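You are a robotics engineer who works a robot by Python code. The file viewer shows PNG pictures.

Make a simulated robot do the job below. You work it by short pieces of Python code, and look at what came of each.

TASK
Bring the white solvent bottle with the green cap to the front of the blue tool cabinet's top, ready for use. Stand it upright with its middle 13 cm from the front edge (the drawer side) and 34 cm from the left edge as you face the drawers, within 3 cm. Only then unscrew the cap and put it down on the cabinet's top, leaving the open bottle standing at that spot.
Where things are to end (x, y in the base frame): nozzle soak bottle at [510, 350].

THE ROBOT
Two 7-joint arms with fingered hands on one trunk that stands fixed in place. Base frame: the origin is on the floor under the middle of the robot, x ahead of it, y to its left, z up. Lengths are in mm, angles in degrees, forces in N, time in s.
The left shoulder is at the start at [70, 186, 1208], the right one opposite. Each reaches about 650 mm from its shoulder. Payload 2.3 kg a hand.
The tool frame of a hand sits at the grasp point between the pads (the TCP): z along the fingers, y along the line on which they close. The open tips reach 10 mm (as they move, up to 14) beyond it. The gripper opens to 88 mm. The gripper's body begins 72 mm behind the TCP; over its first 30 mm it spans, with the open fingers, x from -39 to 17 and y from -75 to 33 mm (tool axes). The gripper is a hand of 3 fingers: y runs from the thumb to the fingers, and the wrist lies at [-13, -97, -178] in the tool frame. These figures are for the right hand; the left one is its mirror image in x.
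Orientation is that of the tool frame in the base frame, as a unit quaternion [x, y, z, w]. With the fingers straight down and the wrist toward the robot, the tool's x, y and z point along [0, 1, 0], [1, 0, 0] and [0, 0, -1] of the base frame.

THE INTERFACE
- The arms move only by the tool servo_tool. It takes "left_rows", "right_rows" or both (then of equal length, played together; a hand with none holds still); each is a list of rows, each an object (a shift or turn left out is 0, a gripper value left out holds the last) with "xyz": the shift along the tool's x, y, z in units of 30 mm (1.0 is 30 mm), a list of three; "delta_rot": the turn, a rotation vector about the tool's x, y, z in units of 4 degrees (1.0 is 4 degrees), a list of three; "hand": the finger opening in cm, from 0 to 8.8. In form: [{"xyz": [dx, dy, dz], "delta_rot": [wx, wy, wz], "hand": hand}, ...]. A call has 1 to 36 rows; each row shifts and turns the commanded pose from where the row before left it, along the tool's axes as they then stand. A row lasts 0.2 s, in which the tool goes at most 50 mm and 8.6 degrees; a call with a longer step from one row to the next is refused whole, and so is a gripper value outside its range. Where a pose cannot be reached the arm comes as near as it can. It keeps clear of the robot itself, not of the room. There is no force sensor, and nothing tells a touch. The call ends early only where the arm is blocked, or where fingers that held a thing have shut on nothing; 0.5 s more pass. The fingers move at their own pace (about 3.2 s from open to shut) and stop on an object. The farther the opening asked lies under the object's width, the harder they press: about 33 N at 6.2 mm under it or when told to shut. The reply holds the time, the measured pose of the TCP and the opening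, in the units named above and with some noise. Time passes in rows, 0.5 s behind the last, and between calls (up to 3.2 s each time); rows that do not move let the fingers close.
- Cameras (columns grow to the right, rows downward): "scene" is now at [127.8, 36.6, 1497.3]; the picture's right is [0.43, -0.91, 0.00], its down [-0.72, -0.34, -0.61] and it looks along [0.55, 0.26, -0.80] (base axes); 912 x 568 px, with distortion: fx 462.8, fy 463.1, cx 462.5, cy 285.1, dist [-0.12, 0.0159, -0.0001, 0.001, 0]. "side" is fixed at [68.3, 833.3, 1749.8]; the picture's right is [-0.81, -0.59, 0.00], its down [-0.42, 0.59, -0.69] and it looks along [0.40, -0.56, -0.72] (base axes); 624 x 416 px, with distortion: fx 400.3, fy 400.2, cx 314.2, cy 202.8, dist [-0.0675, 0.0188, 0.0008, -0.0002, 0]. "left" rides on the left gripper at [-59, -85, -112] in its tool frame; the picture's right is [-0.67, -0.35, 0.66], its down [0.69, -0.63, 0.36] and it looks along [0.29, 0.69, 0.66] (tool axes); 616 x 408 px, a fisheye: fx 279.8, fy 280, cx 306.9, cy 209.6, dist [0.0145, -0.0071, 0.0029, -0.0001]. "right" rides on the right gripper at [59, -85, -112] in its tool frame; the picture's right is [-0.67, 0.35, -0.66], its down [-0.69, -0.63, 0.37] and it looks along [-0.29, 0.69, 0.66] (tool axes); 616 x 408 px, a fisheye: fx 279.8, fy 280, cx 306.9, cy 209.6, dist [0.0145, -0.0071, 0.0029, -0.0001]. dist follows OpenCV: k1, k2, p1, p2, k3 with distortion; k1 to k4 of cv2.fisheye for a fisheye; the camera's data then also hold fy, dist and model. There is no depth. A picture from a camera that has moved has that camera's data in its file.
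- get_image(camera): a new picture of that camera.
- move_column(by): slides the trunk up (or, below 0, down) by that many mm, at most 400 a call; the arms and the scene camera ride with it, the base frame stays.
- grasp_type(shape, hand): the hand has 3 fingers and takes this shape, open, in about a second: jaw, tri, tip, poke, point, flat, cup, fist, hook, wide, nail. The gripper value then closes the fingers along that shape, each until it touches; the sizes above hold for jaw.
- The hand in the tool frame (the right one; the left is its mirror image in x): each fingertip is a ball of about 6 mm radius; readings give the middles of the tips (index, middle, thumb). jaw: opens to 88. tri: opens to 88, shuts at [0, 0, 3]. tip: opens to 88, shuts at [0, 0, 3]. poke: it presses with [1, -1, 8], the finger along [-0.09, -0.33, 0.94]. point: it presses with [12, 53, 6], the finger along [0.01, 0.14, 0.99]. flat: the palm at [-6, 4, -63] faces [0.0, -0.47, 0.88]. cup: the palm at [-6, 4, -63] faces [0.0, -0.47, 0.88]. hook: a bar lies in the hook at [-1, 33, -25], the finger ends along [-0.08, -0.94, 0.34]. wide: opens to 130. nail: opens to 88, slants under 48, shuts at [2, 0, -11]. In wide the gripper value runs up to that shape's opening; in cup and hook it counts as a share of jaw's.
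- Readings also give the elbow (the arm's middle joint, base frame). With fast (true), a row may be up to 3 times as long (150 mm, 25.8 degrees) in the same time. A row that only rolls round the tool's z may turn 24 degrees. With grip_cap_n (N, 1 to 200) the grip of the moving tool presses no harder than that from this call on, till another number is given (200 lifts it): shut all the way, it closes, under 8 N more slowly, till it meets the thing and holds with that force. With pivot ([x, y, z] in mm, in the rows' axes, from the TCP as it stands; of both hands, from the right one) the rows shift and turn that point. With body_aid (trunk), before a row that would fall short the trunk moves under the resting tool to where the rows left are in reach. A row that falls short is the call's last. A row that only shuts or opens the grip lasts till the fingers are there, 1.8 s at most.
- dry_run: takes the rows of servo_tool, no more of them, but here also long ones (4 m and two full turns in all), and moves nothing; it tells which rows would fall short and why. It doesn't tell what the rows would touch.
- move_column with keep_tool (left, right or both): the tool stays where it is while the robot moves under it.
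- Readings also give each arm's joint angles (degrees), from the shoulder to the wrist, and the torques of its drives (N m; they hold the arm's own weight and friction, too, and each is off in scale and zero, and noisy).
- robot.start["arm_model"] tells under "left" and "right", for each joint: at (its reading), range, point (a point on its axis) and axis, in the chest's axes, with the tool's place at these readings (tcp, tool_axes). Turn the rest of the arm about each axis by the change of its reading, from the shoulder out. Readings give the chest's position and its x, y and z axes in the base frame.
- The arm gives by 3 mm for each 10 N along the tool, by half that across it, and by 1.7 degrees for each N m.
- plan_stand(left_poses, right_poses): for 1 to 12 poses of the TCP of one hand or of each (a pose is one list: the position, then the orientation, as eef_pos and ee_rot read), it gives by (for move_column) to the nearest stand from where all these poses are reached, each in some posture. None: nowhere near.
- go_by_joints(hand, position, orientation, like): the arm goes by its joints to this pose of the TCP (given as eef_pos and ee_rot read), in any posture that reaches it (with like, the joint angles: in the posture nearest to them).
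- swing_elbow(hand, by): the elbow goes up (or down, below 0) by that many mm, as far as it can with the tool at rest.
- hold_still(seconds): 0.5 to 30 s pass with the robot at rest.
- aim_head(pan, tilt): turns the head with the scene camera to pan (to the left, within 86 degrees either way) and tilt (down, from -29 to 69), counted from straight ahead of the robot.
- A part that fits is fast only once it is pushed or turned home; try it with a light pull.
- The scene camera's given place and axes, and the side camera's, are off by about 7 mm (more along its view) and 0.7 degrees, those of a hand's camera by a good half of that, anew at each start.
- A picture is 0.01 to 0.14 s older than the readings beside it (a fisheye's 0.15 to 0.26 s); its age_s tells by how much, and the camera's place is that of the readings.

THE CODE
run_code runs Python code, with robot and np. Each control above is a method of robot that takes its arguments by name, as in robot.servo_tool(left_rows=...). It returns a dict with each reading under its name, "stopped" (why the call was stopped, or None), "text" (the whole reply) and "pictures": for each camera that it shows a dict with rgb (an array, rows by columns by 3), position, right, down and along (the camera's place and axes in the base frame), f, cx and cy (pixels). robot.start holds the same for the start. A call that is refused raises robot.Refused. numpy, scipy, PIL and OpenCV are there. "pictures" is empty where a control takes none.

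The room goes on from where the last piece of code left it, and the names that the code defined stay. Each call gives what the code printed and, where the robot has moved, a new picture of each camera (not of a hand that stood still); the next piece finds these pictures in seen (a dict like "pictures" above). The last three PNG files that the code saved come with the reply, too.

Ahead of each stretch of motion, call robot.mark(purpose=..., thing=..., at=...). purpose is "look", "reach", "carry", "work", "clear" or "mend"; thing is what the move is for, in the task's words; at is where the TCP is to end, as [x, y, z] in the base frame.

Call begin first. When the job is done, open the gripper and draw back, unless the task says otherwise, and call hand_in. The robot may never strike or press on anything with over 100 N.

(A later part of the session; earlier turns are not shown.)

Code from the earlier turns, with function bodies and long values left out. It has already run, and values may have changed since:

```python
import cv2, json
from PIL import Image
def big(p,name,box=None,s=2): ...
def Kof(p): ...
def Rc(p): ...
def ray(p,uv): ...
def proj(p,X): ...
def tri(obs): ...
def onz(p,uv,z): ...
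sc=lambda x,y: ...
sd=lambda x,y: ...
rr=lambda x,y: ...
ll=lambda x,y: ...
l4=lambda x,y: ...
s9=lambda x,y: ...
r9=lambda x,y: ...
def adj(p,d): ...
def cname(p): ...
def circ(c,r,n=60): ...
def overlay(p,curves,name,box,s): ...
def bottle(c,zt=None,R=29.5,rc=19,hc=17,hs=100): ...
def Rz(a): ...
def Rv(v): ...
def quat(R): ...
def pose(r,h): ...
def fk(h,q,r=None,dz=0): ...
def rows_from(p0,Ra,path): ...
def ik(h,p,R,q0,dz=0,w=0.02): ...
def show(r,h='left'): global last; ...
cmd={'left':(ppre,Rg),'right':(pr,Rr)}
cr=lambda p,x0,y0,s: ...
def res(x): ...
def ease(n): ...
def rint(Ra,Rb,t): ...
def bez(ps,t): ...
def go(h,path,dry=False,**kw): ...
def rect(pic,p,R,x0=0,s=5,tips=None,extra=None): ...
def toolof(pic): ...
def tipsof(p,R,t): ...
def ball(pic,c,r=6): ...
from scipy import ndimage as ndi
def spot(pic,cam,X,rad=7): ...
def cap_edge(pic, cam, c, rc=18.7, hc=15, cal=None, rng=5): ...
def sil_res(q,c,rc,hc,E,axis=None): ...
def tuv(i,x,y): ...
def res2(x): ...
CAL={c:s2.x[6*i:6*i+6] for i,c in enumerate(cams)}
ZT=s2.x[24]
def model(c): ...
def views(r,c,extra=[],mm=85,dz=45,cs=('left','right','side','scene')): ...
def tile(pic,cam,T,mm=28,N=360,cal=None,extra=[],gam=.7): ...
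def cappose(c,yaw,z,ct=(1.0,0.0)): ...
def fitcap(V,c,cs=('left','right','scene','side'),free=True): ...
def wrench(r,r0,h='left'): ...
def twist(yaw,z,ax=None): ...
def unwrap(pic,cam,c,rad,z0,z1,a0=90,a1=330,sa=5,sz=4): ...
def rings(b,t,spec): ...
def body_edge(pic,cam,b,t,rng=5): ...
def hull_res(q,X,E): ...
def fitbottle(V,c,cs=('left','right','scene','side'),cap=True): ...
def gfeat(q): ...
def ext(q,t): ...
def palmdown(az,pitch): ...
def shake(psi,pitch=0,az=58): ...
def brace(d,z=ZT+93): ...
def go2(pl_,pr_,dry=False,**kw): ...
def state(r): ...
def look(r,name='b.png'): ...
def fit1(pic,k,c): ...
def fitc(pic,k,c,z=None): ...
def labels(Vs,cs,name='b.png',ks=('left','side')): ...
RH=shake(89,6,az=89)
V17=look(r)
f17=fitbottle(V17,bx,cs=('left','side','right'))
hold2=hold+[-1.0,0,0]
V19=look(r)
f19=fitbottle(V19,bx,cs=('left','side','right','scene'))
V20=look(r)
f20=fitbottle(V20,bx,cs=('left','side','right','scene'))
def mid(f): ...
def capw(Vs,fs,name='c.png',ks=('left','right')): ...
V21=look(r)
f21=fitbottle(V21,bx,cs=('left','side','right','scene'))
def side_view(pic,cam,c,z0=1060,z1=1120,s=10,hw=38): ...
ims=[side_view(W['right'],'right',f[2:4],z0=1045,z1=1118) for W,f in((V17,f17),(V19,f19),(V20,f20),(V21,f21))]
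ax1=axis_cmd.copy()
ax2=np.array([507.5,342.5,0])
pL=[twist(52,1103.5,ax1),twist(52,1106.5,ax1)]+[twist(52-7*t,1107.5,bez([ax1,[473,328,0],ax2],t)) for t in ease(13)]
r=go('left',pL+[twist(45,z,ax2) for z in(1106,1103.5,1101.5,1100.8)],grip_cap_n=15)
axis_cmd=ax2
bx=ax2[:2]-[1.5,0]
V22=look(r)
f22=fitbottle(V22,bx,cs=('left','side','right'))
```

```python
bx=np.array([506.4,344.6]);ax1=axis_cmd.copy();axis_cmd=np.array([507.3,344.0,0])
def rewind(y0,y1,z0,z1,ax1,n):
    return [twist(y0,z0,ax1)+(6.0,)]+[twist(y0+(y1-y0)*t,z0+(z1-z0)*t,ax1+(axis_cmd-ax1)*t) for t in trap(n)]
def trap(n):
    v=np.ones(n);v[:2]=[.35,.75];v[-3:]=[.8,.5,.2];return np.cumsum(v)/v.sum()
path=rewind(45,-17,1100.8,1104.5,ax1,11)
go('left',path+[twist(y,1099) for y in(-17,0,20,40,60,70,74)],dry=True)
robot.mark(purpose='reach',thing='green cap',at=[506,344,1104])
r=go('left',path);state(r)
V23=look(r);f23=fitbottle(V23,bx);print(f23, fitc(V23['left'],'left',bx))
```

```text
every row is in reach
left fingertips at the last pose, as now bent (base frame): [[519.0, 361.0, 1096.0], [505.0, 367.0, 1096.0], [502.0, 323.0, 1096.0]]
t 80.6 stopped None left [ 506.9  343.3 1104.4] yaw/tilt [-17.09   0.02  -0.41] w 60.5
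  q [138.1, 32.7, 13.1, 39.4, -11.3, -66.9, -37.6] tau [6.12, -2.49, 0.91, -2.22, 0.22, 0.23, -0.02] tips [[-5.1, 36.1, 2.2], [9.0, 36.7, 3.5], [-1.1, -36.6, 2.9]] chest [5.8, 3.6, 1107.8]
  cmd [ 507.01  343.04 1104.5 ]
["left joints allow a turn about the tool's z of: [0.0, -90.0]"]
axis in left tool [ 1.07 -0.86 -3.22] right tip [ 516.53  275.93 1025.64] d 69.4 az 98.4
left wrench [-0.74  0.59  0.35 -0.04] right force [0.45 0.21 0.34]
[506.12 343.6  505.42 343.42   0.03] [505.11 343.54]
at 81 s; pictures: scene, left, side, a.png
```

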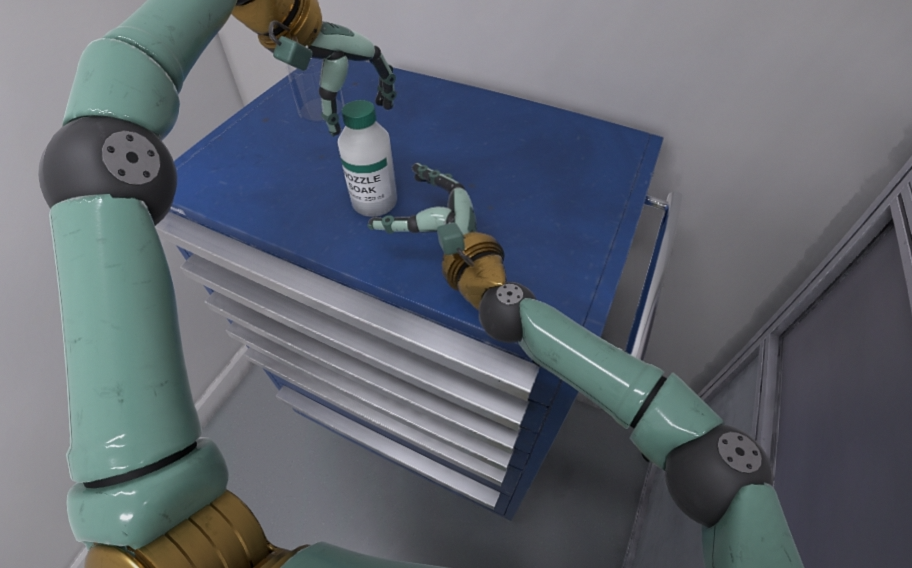

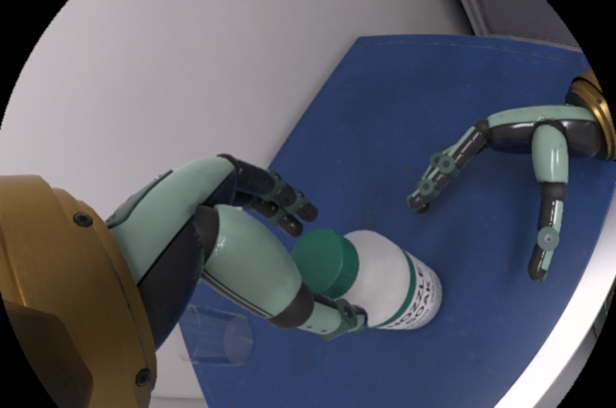

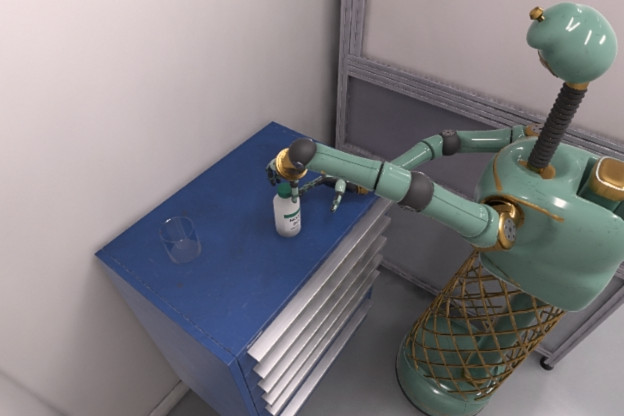

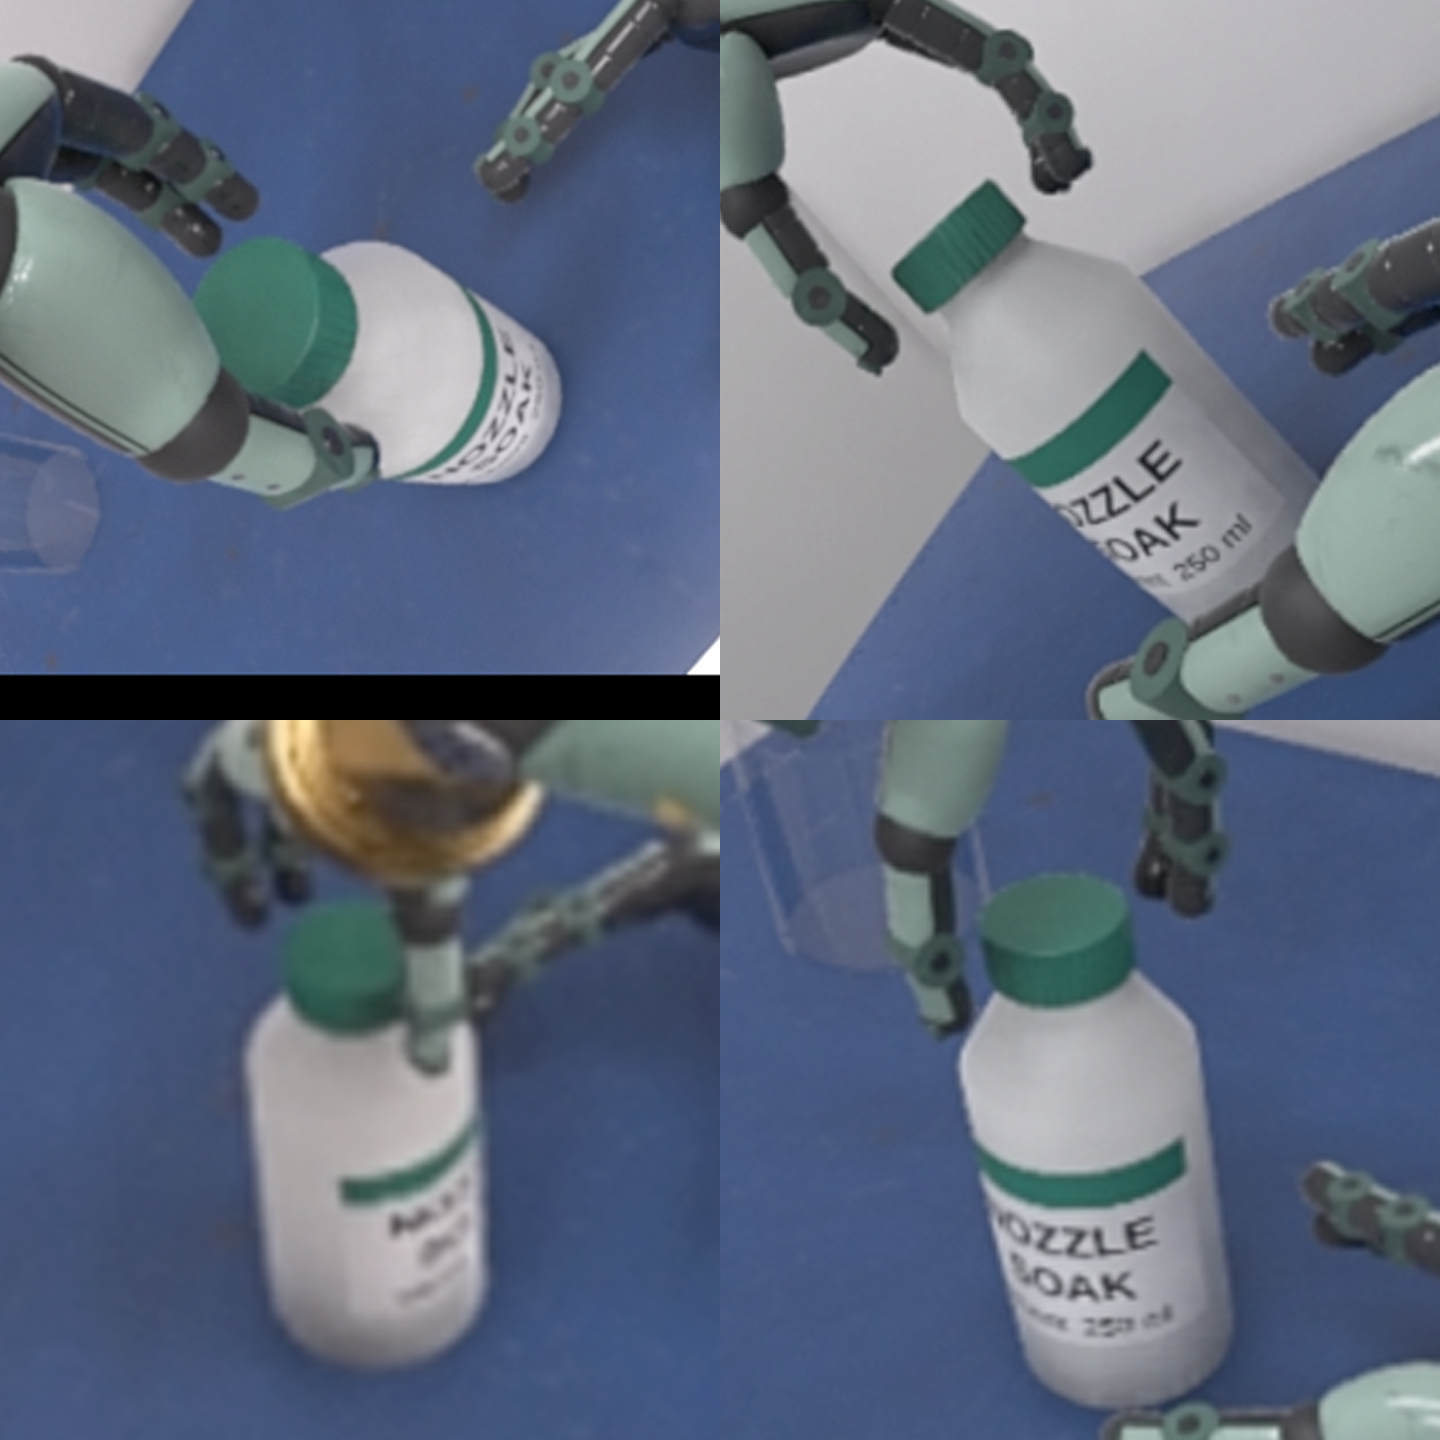

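```python
bx=np.array([505.4,343.5]);axis_cmd=np.array([505.6,343.2,0])
robot.mark(purpose='work',thing='green cap',at=[505,343,1103])
r=go('left',[twist(-17,1104.5)+(5.2,),twist(-17,1104.5)+(0.0,),twist(-17,1101.5),twist(-17,1098.5)]+[twist(-17+42*t,1098.5) for t in trap(9)],grip_cap_n=15);state(r)
V24=look(r);f24=fitbottle(V24,bx);print(f24)
labels([V23,V24],[mid(f23),mid(f24)],ks=('right','side'))
```

```text
t 85.2 stopped None left [ 504.1  341.6 1102.5] yaw/tilt [24.75 -0.54 -0.2 ] w 29.5
  q [149.1, 14.6, -11.2, 64.3, -13.5, -45.3, 11.6] tau [0.6, -1.16, 0.07, 0.22, 0.16, -1.07, 0.05] tips [[-5.1, 19.2, 3.0], [8.5, 19.8, 2.3], [-0.6, -24.5, 1.9]] chest [3.0, 1.0, 1108.9]
  cmd [ 506.02  342.29 1098.5 ]
["left joints allow a turn about the tool's z of: [50.0, -50.0]"]
axis in left tool [ 1.16  2.02 -5.1 ] right tip [ 515.52  275.7  1026.69] d 68.5 az 98.5
left wrench [-3.09 -1.35 -8.75  0.14] right force [ 3.15  5.22 -0.08]
[503.55 344.21 502.9  343.11   0.86]
at 85 s; pictures: scene, left, side, a.png, b.png
```

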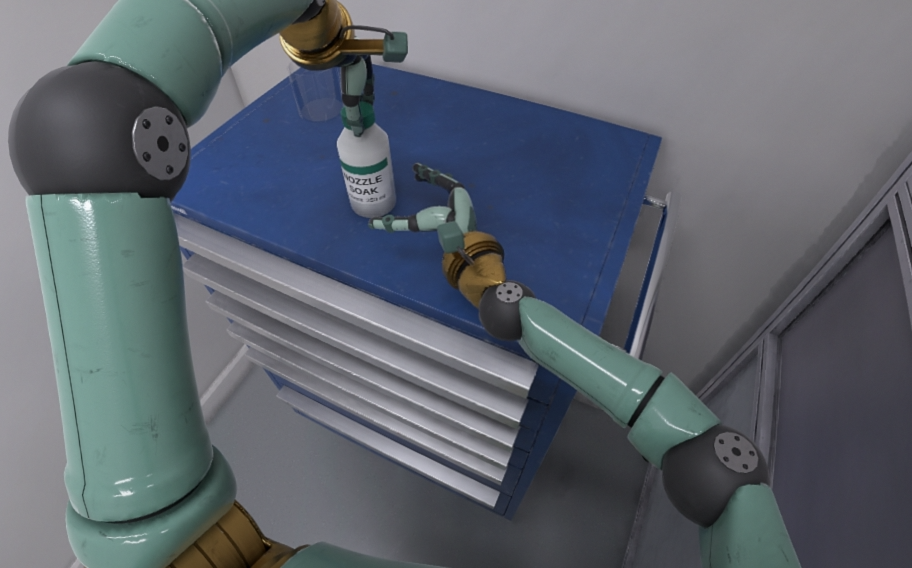

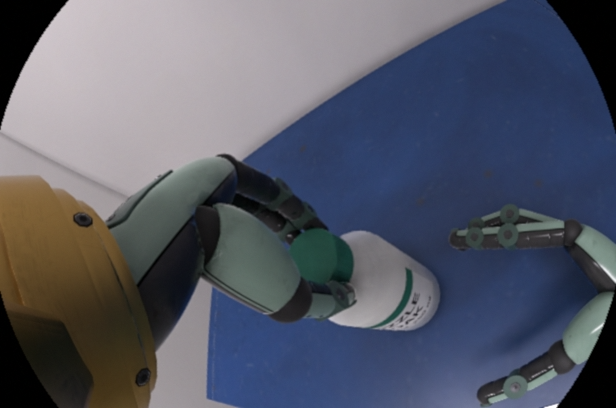

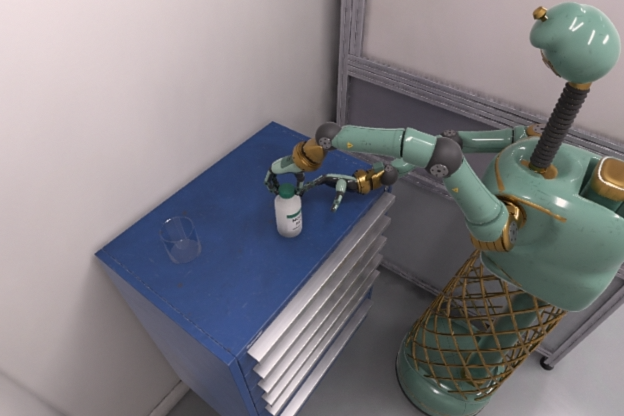

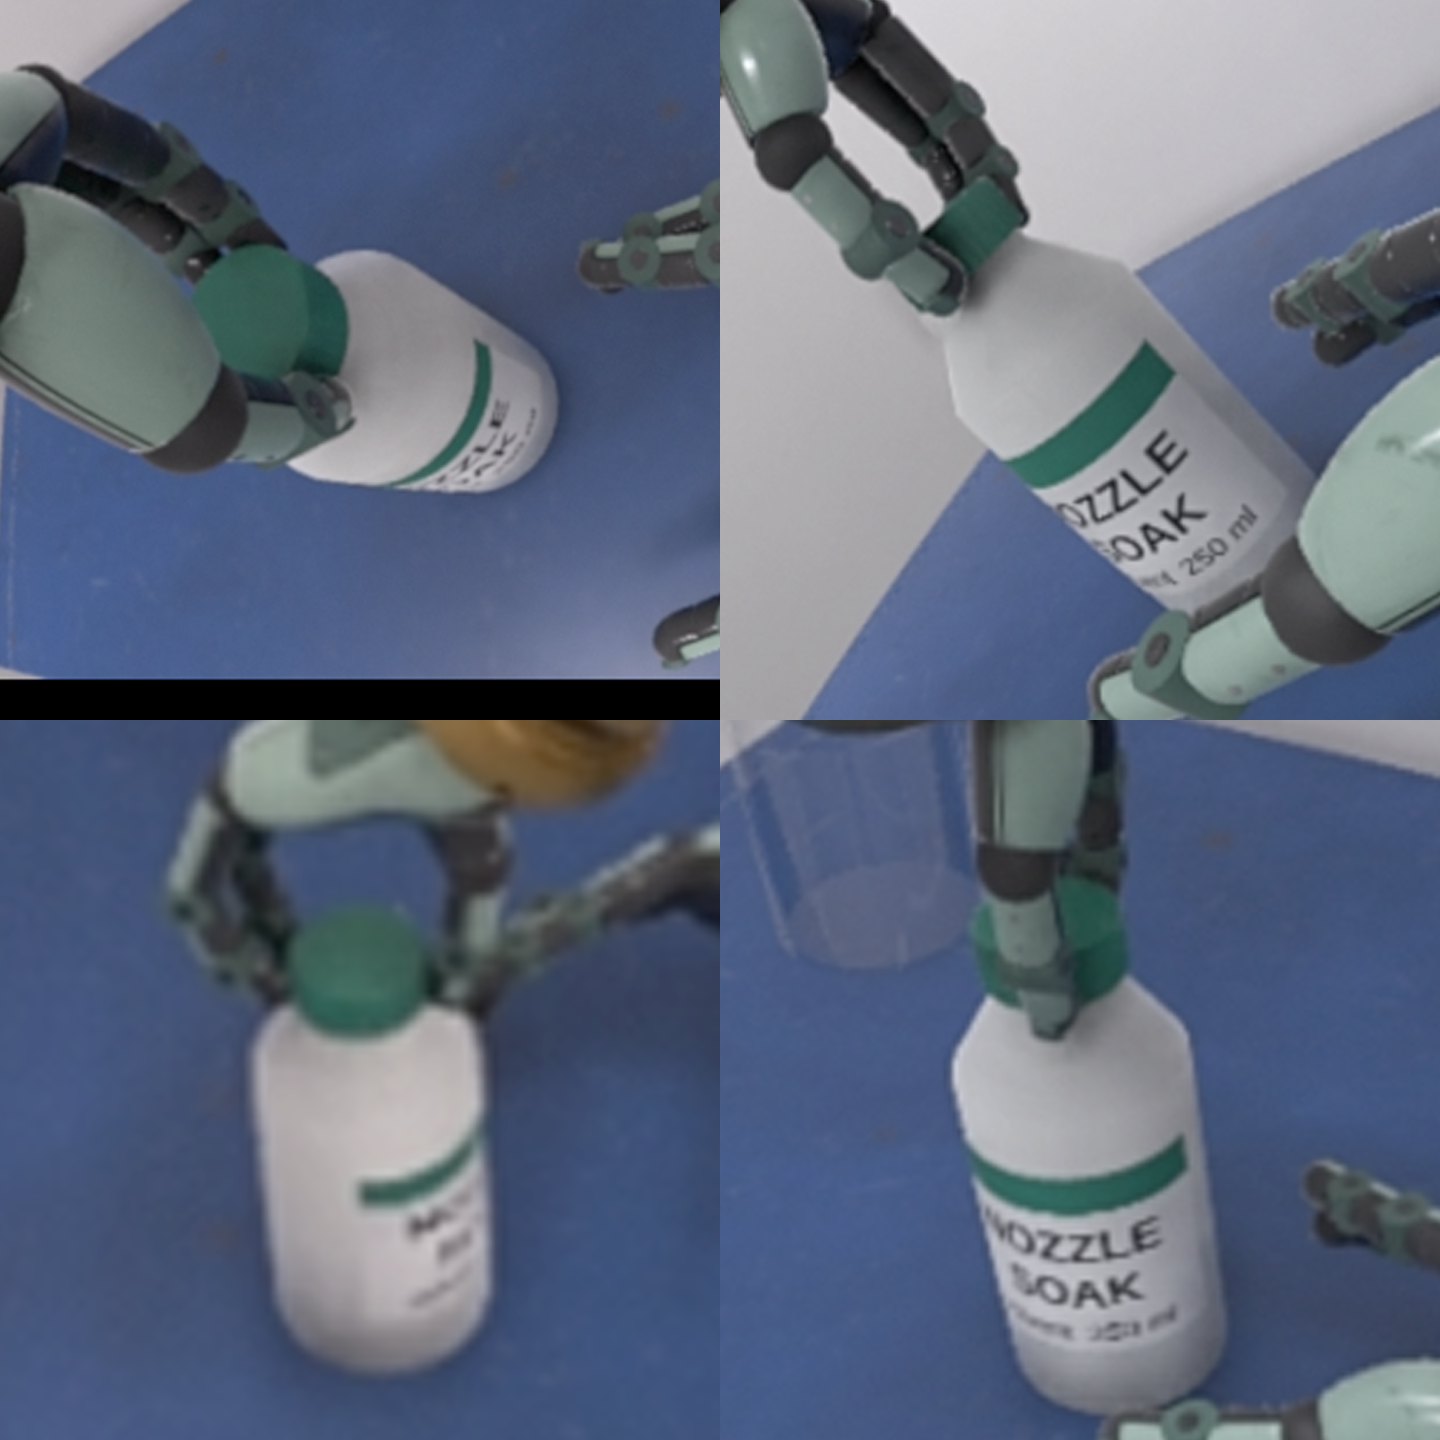

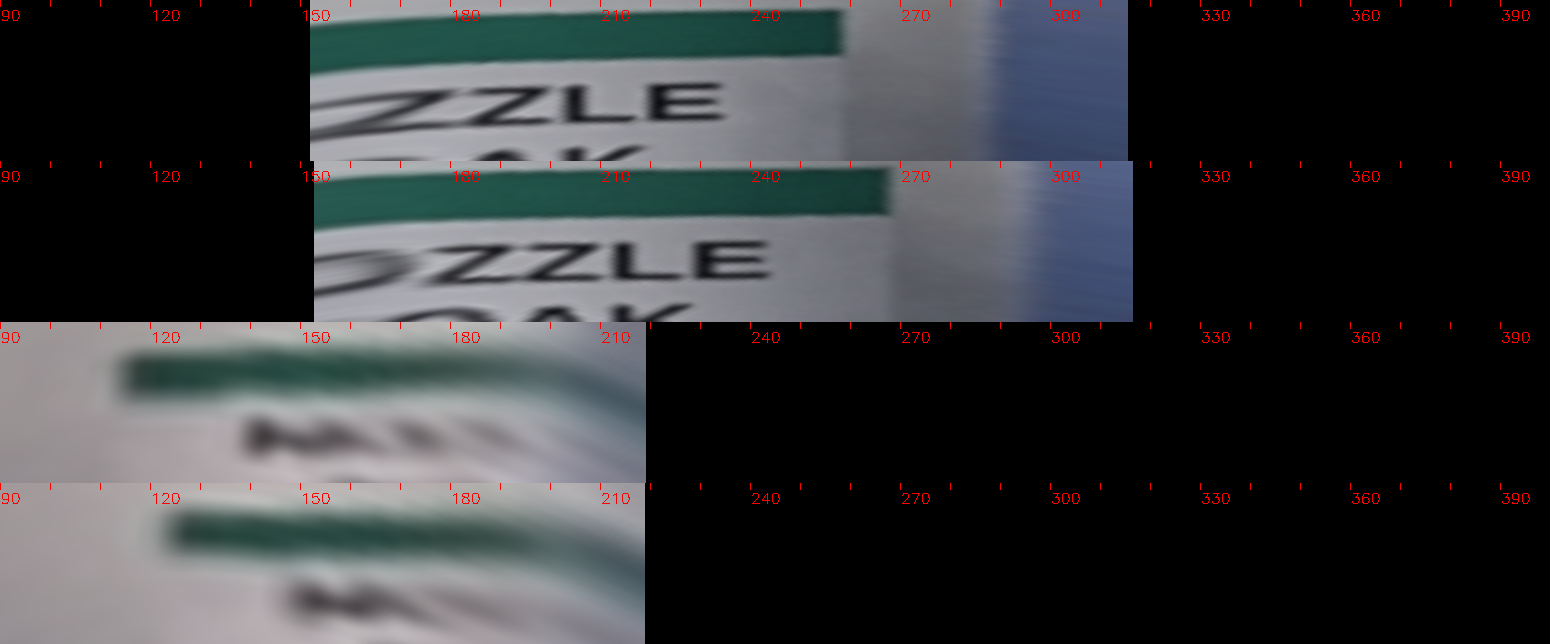

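```python
ax1=axis_cmd.copy();axp=ax1+[1.5,0.5,0]
r=go('left',[twist(25+47*t,1098.5,ax1+(axp-ax1)*min(1,3*t)) for t in trap(9)]+[twist(72,1101.5,axp),twist(72,1103,ax1)]);state(r)
V25=look(r);f25=fitbottle(V25,bx);print(f25)
def label_az(V,f):
    im=unwrap(V['right'],'right',mid(f),30.5,ZT+82,ZT+88,a0=200,a1=320)[12:].astype(float).mean(0);g=im[:,1]/(im[:,0]+1)
    i=np.where(g>1.45)[0];return 200+i.max()/5
print([label_az(V,f) for V,f in((V23,f23),(V24,f24),(V25,f25))])
if r['stopped'] is None:
    bx=f25[2:4].copy();axis_cmd=np.r_[bx+[0.2,-0.3],0]
    robot.mark(purpose='reach',thing='green cap',at=[505,343,1105])
    r=go('left',rewind(72,-17,1103,1105,ax1,14));state(r)
    V26=look(r);f26=fitbottle(V26,bx);print(f26,label_az(V26,f26))
    ims=[side_view(W['right'],'right',f[2:4],z0=1045,z1=1125) for W,f in((V23,f23),(V26,f26))];Image.fromarray(np.hstack(ims)).save('b.png')
```

```text
t 90.0 stopped None left [ 505.2  342.3 1103.2] yaw/tilt [71.7   0.04  0.23] w 29.0
  q [130.9, -0.2, -29.2, 39.0, -8.7, -73.8, 57.1] tau [5.2, -0.98, -0.17, -0.9, 0.15, -0.08, 0.05] tips [[-5.1, 19.2, 3.0], [8.5, 19.8, 2.3], [-0.4, -24.1, 3.1]] chest [4.1, 2.6, 1108.2]
  cmd [ 506.55  342.89 1103.  ]
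["left joints allow a turn about the tool's z of: [90.0, 0.0]"]
axis in left tool [ 0.2   1.2  -4.42] right tip [ 517.23  275.83 1025.54] d 68.7 az 99.9
left wrench [-0.36 -0.91 -4.76  0.07] right force [-0.38 -1.47  0.66]
[502.56 342.05 503.54 341.99   1.99]
[np.float64(257.6), np.float64(266.8), np.float64(269.4)]
t 94.5 stopped None left [ 503.2  341.1 1105.1] yaw/tilt [-16.93   0.07  -0.09] w 60.6
  q [140.5, 32.5, 10.7, 42.7, -10.4, -65.3, -37.6] tau [5.62, -3.59, 0.96, -2.13, 0.25, 0.29, 0.02] tips [[-5.1, 35.9, 2.4], [8.4, 36.1, 2.9], [0.6, -36.8, 3.5]] chest [5.9, 3.9, 1108.5]
  cmd [ 503.45  340.74 1105.  ]
["left joints allow a turn about the tool's z of: [0.0, -90.0]"]
axis in left tool [ 0.95  0.06 -2.52] right tip [ 517.43  275.53 1026.44] d 67.9 az 101.8
left wrench [-0.04  0.2  -0.33 -0.  ] right force [2.15 3.38 0.12]
[504.03 340.88 502.88 339.96   1.74] 266.6
at 95 s; pictures: scene, left, side, a.png, b.png
```

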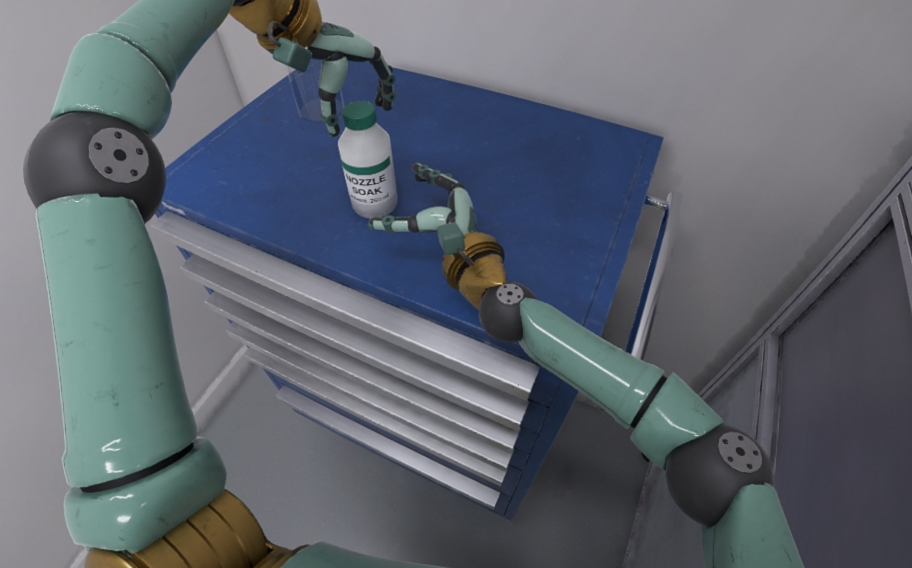

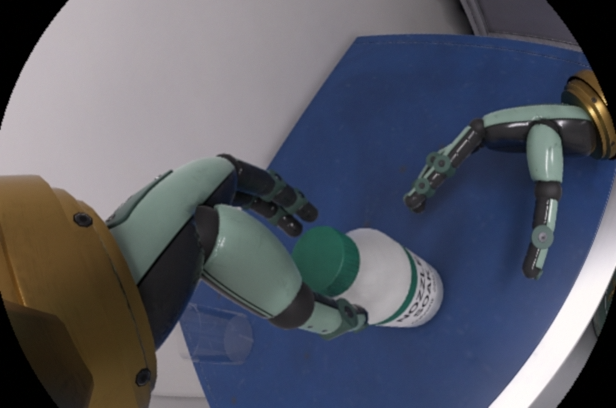

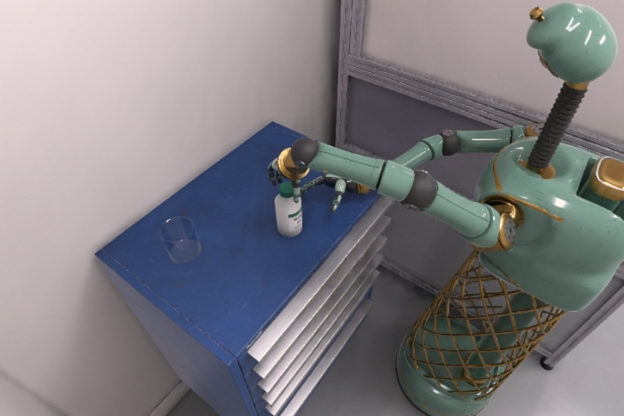

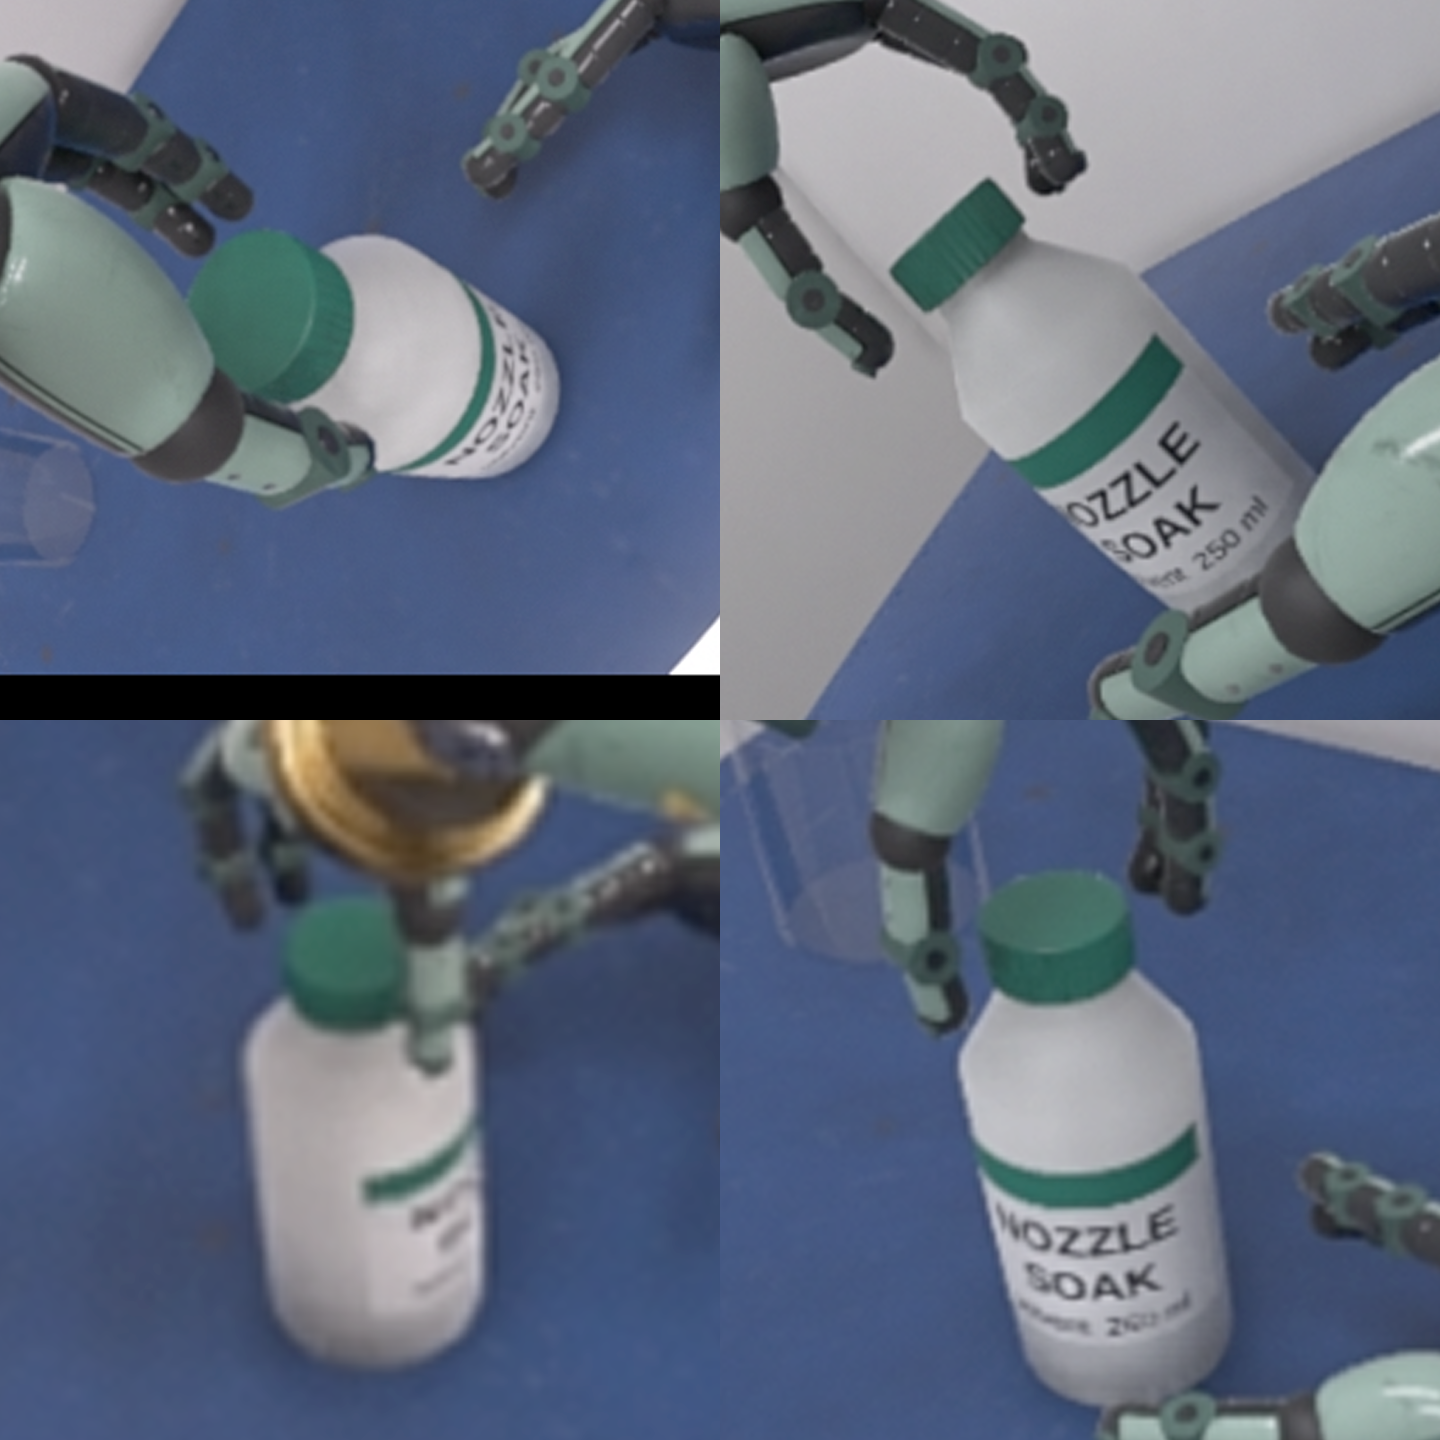

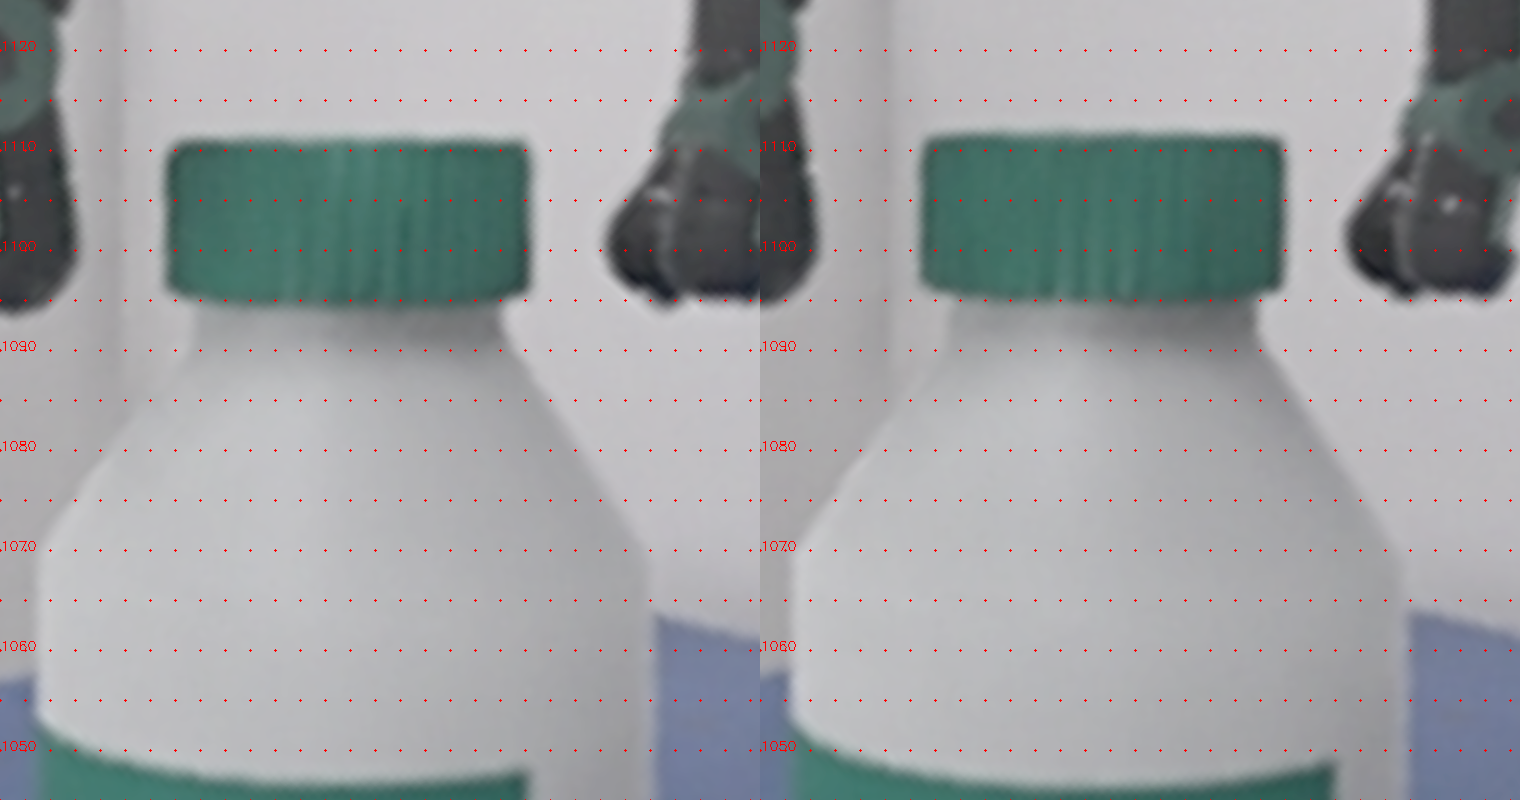

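```python
def stroke(z,bias=(2.0,1.5)):
    a0=axis_cmd.copy();ap=a0+[bias[0],bias[1],0]
    robot.mark(purpose='work',thing='green cap',at=[float(a0[0]),float(a0[1]),z-1.5])
    path=[twist(-17,z)+(5.2,),twist(-17,z)+(0.0,),twist(-17,z-3,(a0+ap)/2),twist(-17,z-6,ap)]+[twist(-17+89*t,z-6+t,ap) for t in trap(16)]+[twist(72,z-2,ap),twist(72,z-.3,ap-[1,0,0])]
    return go('left',path),ap-[1,0,0]
def rise(V,f):
    im=side_view(V['right'],'right',f[2:4],z0=1036,z1=1131).astype(float);col=np.median(im[:,215:262],axis=1);g=ndi.median_filter(col[:,1]/(col[:,0]+1),7)>1.28;i=np.where(np.diff(g.astype(int))!=0)[0];return 1131-i/10
bx=f26[2:4]+[.3,.3];axis_cmd=np.r_[bx+[0.2,-0.3],0]
r,ax1=stroke(1105.0);state(r)
V27=look(r);f27=fitbottle(V27,bx);print(f27,label_az(V27,f27))
if r['stopped'] is None:
    bx=f27[2:4].copy();axis_cmd=np.r_[bx+[0.2,-0.3],0]
    robot.mark(purpose='reach',thing='green cap',at=[505,343,1106])
    r=go('left',rewind(72,-17,1104.7,1106,ax1,14));state(r)
    V28=look(r);f28=fitbottle(V28,bx);print(f28,label_az(V28,f28))
    ims=[side_view(W['right'],'right',f[2:4],z0=1045,z1=1125) for W,f in((V26,f26),(V28,f28))];Image.fromarray(np.hstack(ims)).save('b.png')
    print([rise(W,f) for W,f in((V23,f23),(V26,f26),(V28,f28))])
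```

```text
t 100.8 stopped None left [ 505.3  340.  1104.6] yaw/tilt [71.7   0.11 -0.02] w 28.7
  q [131.3, -0.2, -28.6, 38.9, -9.2, -74.1, 57.2] tau [6.29, -0.94, -0.5, -1.71, -0.16, 0.3, 0.07] tips [[-4.8, 18.9, 2.7], [10.2, 20.5, 3.2], [0.2, -23.7, 3.3]] chest [6.0, 2.7, 1106.5]
  cmd [ 505.33  341.15 1104.7 ]
["left joints allow a turn about the tool's z of: [90.0, 0.0]"]
axis in left tool [ 2.09 -0.43 -3.02] right tip [ 517.5   275.68 1026.09] d 66.1 az 102.5
left wrench [ 0.56  0.05 -2.2   0.04] right force [ 0.43 -0.14  0.07]
[504.15 338.95 503.8  340.22   2.97] 282.0
t 105.1 stopped None left [ 503.2  337.9 1106.2] yaw/tilt [-16.83  -0.02  -0.16] w 61.8
  q [141.2, 32.5, 10.9, 43.5, -10.9, -65.2, -36.9] tau [5.94, -2.92, 0.87, -1.83, 0.21, 0.37, 0.04] tips [[-5.1, 36.3, 2.7], [8.4, 36.3, 3.1], [-0.6, -35.9, 3.8]] chest [6.8, 4.6, 1107.9]
  cmd [ 503.71  338.96 1106.  ]
["left joints allow a turn about the tool's z of: [10.0, -90.0]"]
axis in left tool [ 2.39 -0.1  -1.42] right tip [ 517.6   275.58 1026.19] d 66.1 az 102.0
left wrench [ 0.47  0.3  -1.03  0.03] right force [2.27 3.45 0.31]
[503.81 338.67 502.5  337.56   2.55] 280.6
[array([1110.6, 1095. , 1046.7]), array([1111.3, 1095.5, 1046.3]), array([1112.3, 1096.8, 1046.8])]
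at 105 s; pictures: scene, side, a.png, b.png
```

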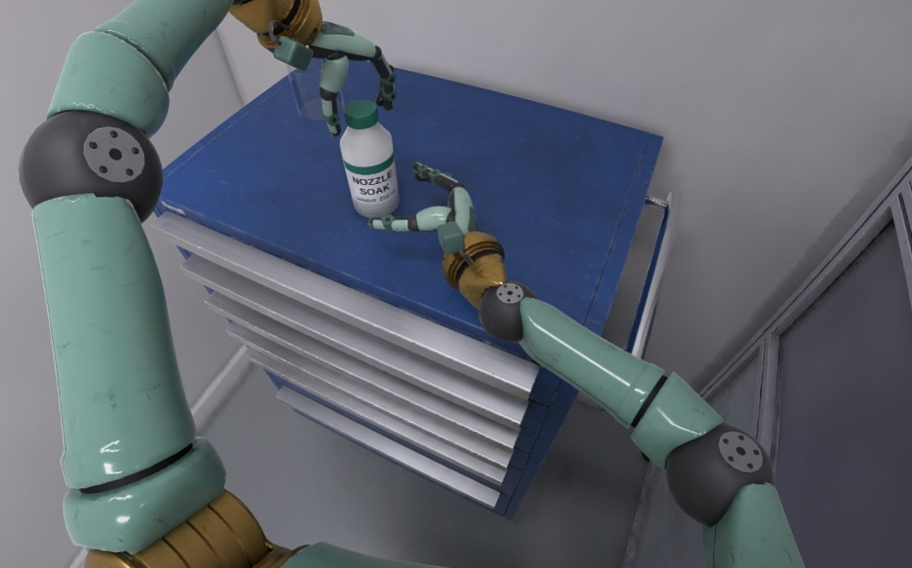

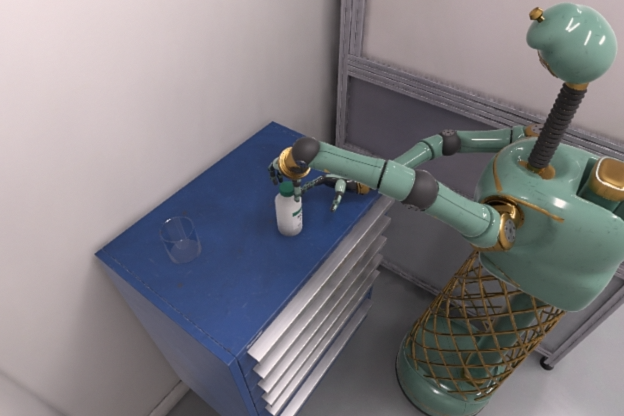

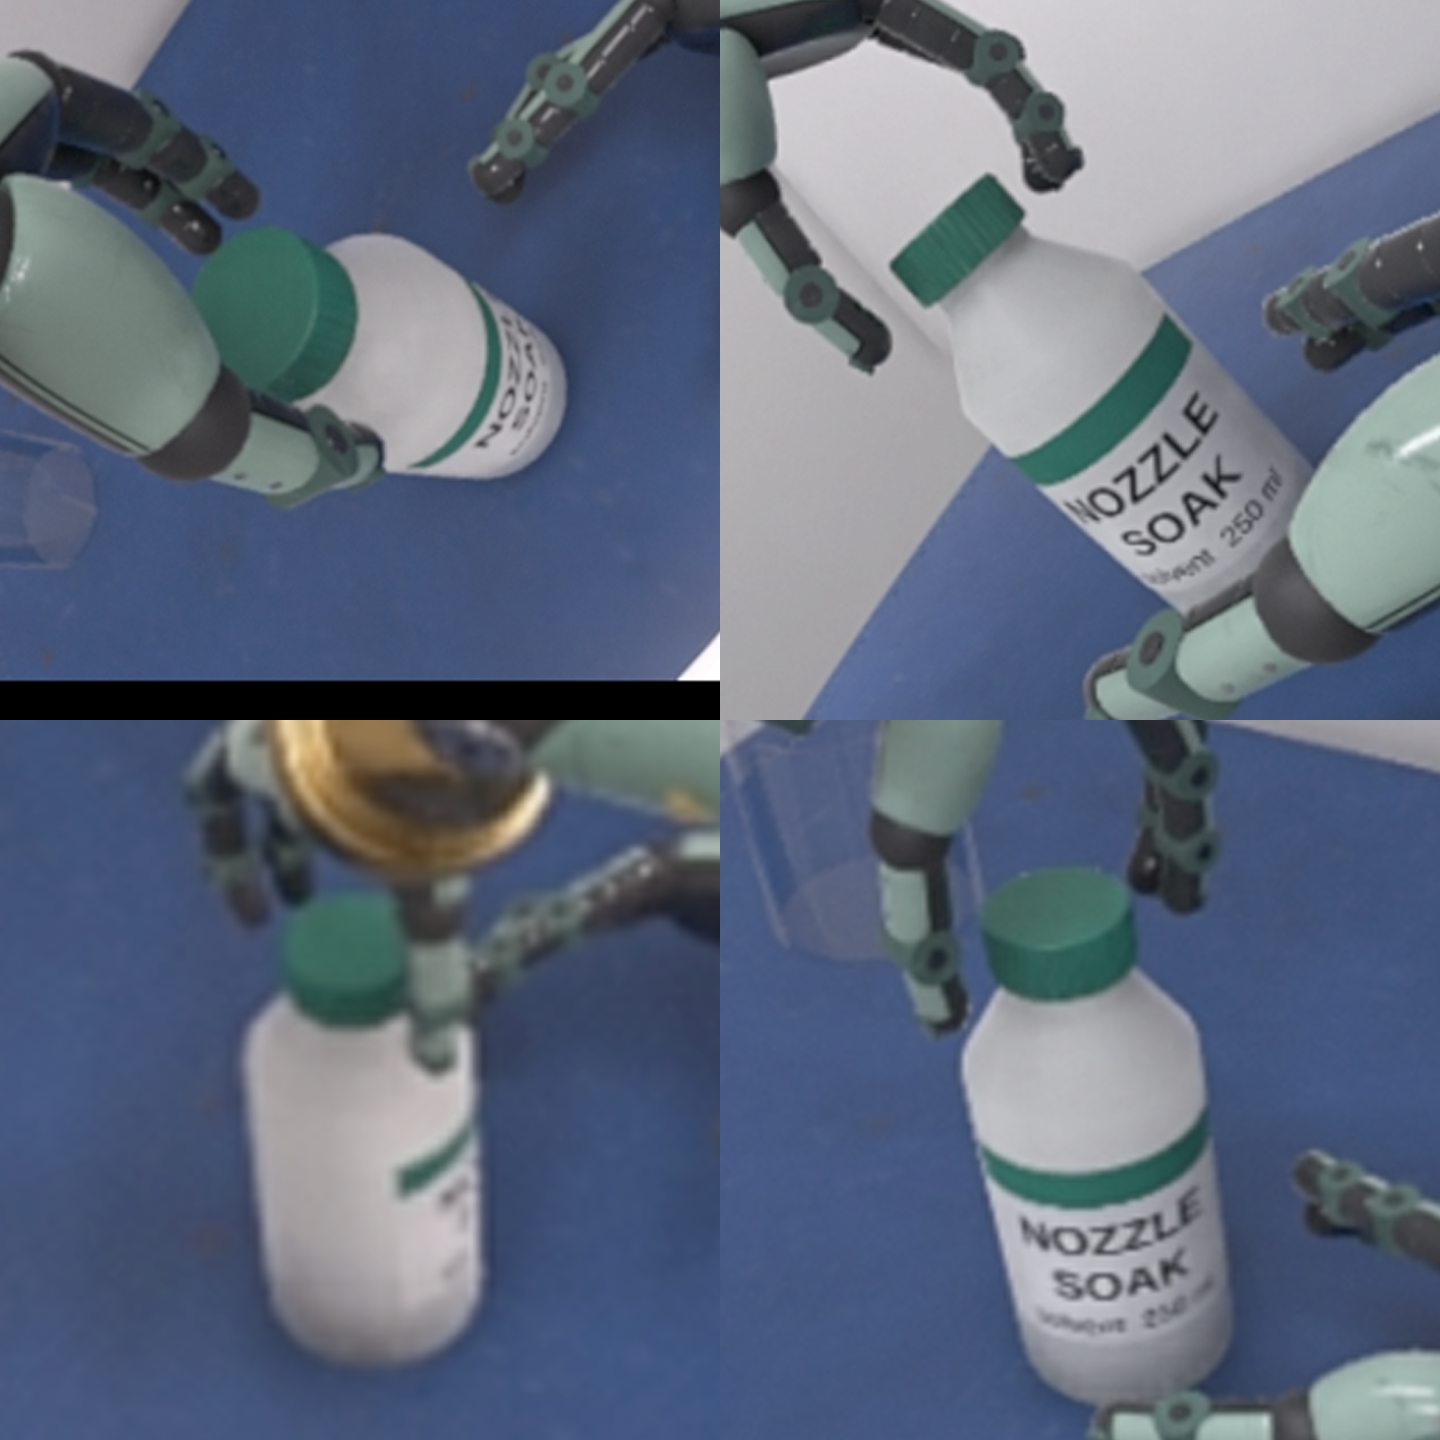

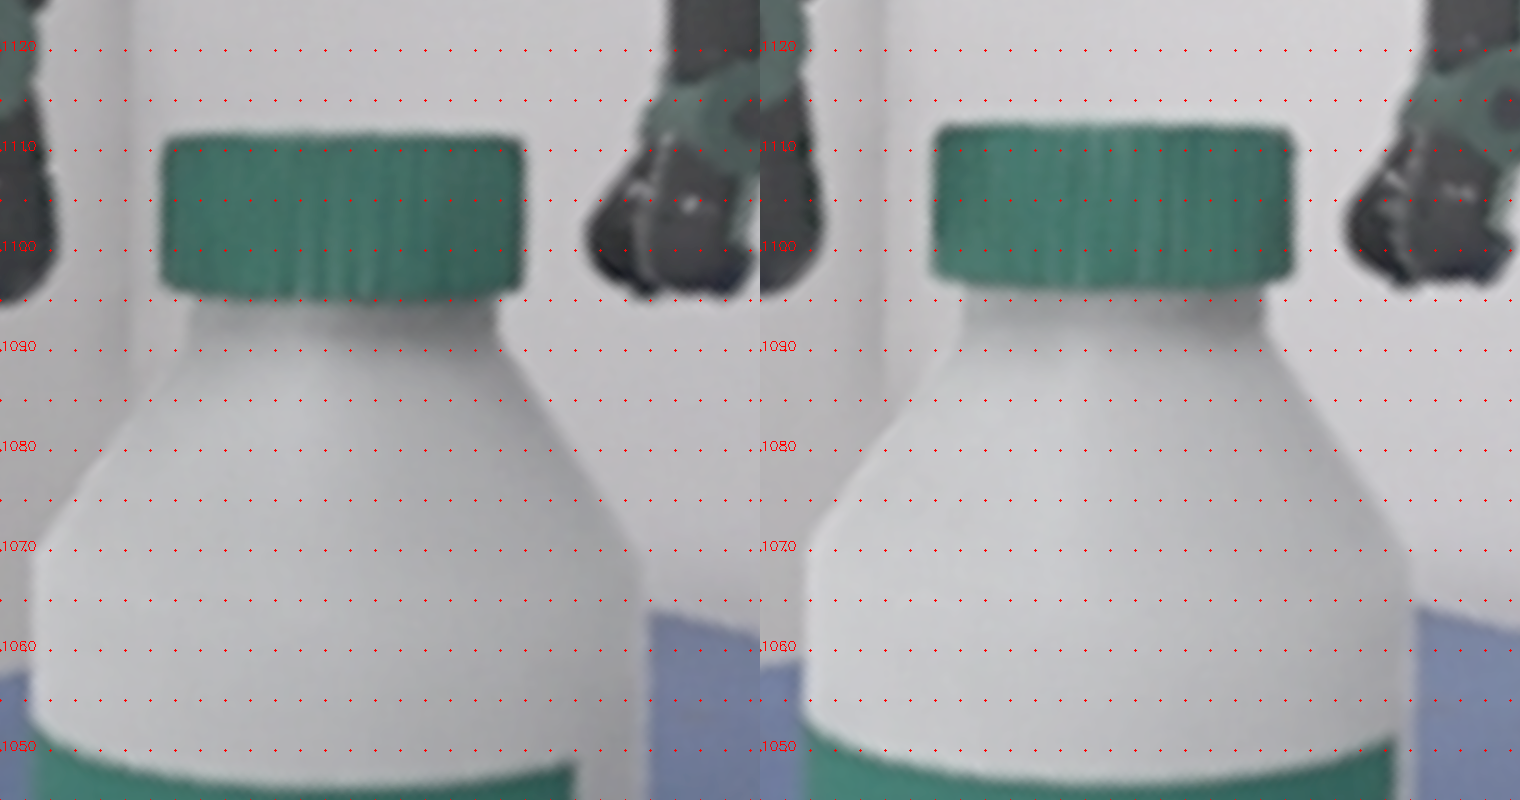

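```python
a0=np.array([503.3,338.3,0]);ap=np.array([509.3,350.5,0]);z=1106.0
path=[twist(-17,z,a0)+(5.2,),twist(-17,z,a0)+(0.0,),twist(-17,z+3,a0)]+[twist(-17+4*t,z+4,a0+(ap-[1.5,0,0]-a0)*t) for t in ease(5)]+[twist(-13,z+1,ap-[1.5,0,0]),twist(-13,z-2.5,ap-[.7,0,0]),twist(-13,z-6,ap)]
path+=[twist(-13+81*t,z-6+t,ap) for t in trap(15)]+[twist(68,z-2,ap),twist(68,z+.3,ap-[1,0,0])]
d=robot.dry_run(left_rows=rows_from(*cmd['left'],path+[twist(68,z+8,ap-[1,0,0])]))['text'];print(d)
if d.startswith('every'):
    robot.mark(purpose='work',thing='green cap',at=[508,349,1106])
    r=go('left',path);ax1=ap-[1,0,0];bx=np.array([507,349.]);state(r)
    V29=look(r);f29=fitbottle(V29,bx);print(f29,label_az(V29,f29),rise(V29,f29))
    ims=[side_view(W['right'],'right',f[2:4],z0=1045,z1=1125) for W,f in((V27,f27),(V29,f29))];Image.fromarray(np.hstack(ims)).save('b.png')
```

```text
every row is in reach
left fingertips at the last pose, as now bent (base frame): [[527.0, 382.0, 1111.0], [514.0, 387.0, 1111.0], [495.0, 316.0, 1111.0]]
t 114.8 stopped None left [ 508.8  349.4 1106.6] yaw/tilt [67.99 -0.34  0.07] w 26.9
  q [132.3, 1.0, -28.2, 40.0, -9.3, -71.1, 53.2] tau [8.16, -1.74, -0.71, -2.43, -0.3, 0.42, 0.06] tips [[-3.3, 17.3, 2.0], [8.9, 17.4, 3.8], [-1.1, -25.9, 1.8]] chest [7.6, 3.5, 1107.5]
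  cmd [ 509.23  350.13 1106.3 ]
["left joints allow a turn about the tool's z of: [80.0, 0.0]"]
axis in left tool [ 1.52 -1.04 -1.02] right tip [ 517.53  275.53 1026.54] d 74.2 az 98.2
left wrench [-0.1  -0.64  1.32  0.02] right force [-1.21 -2.47  0.79]
[508.57 347.27 507.47 346.46   2.48] 290.6 [1116.2 1098.  1046.8]
at 115 s; pictures: scene, left, side, a.png, b.png
```

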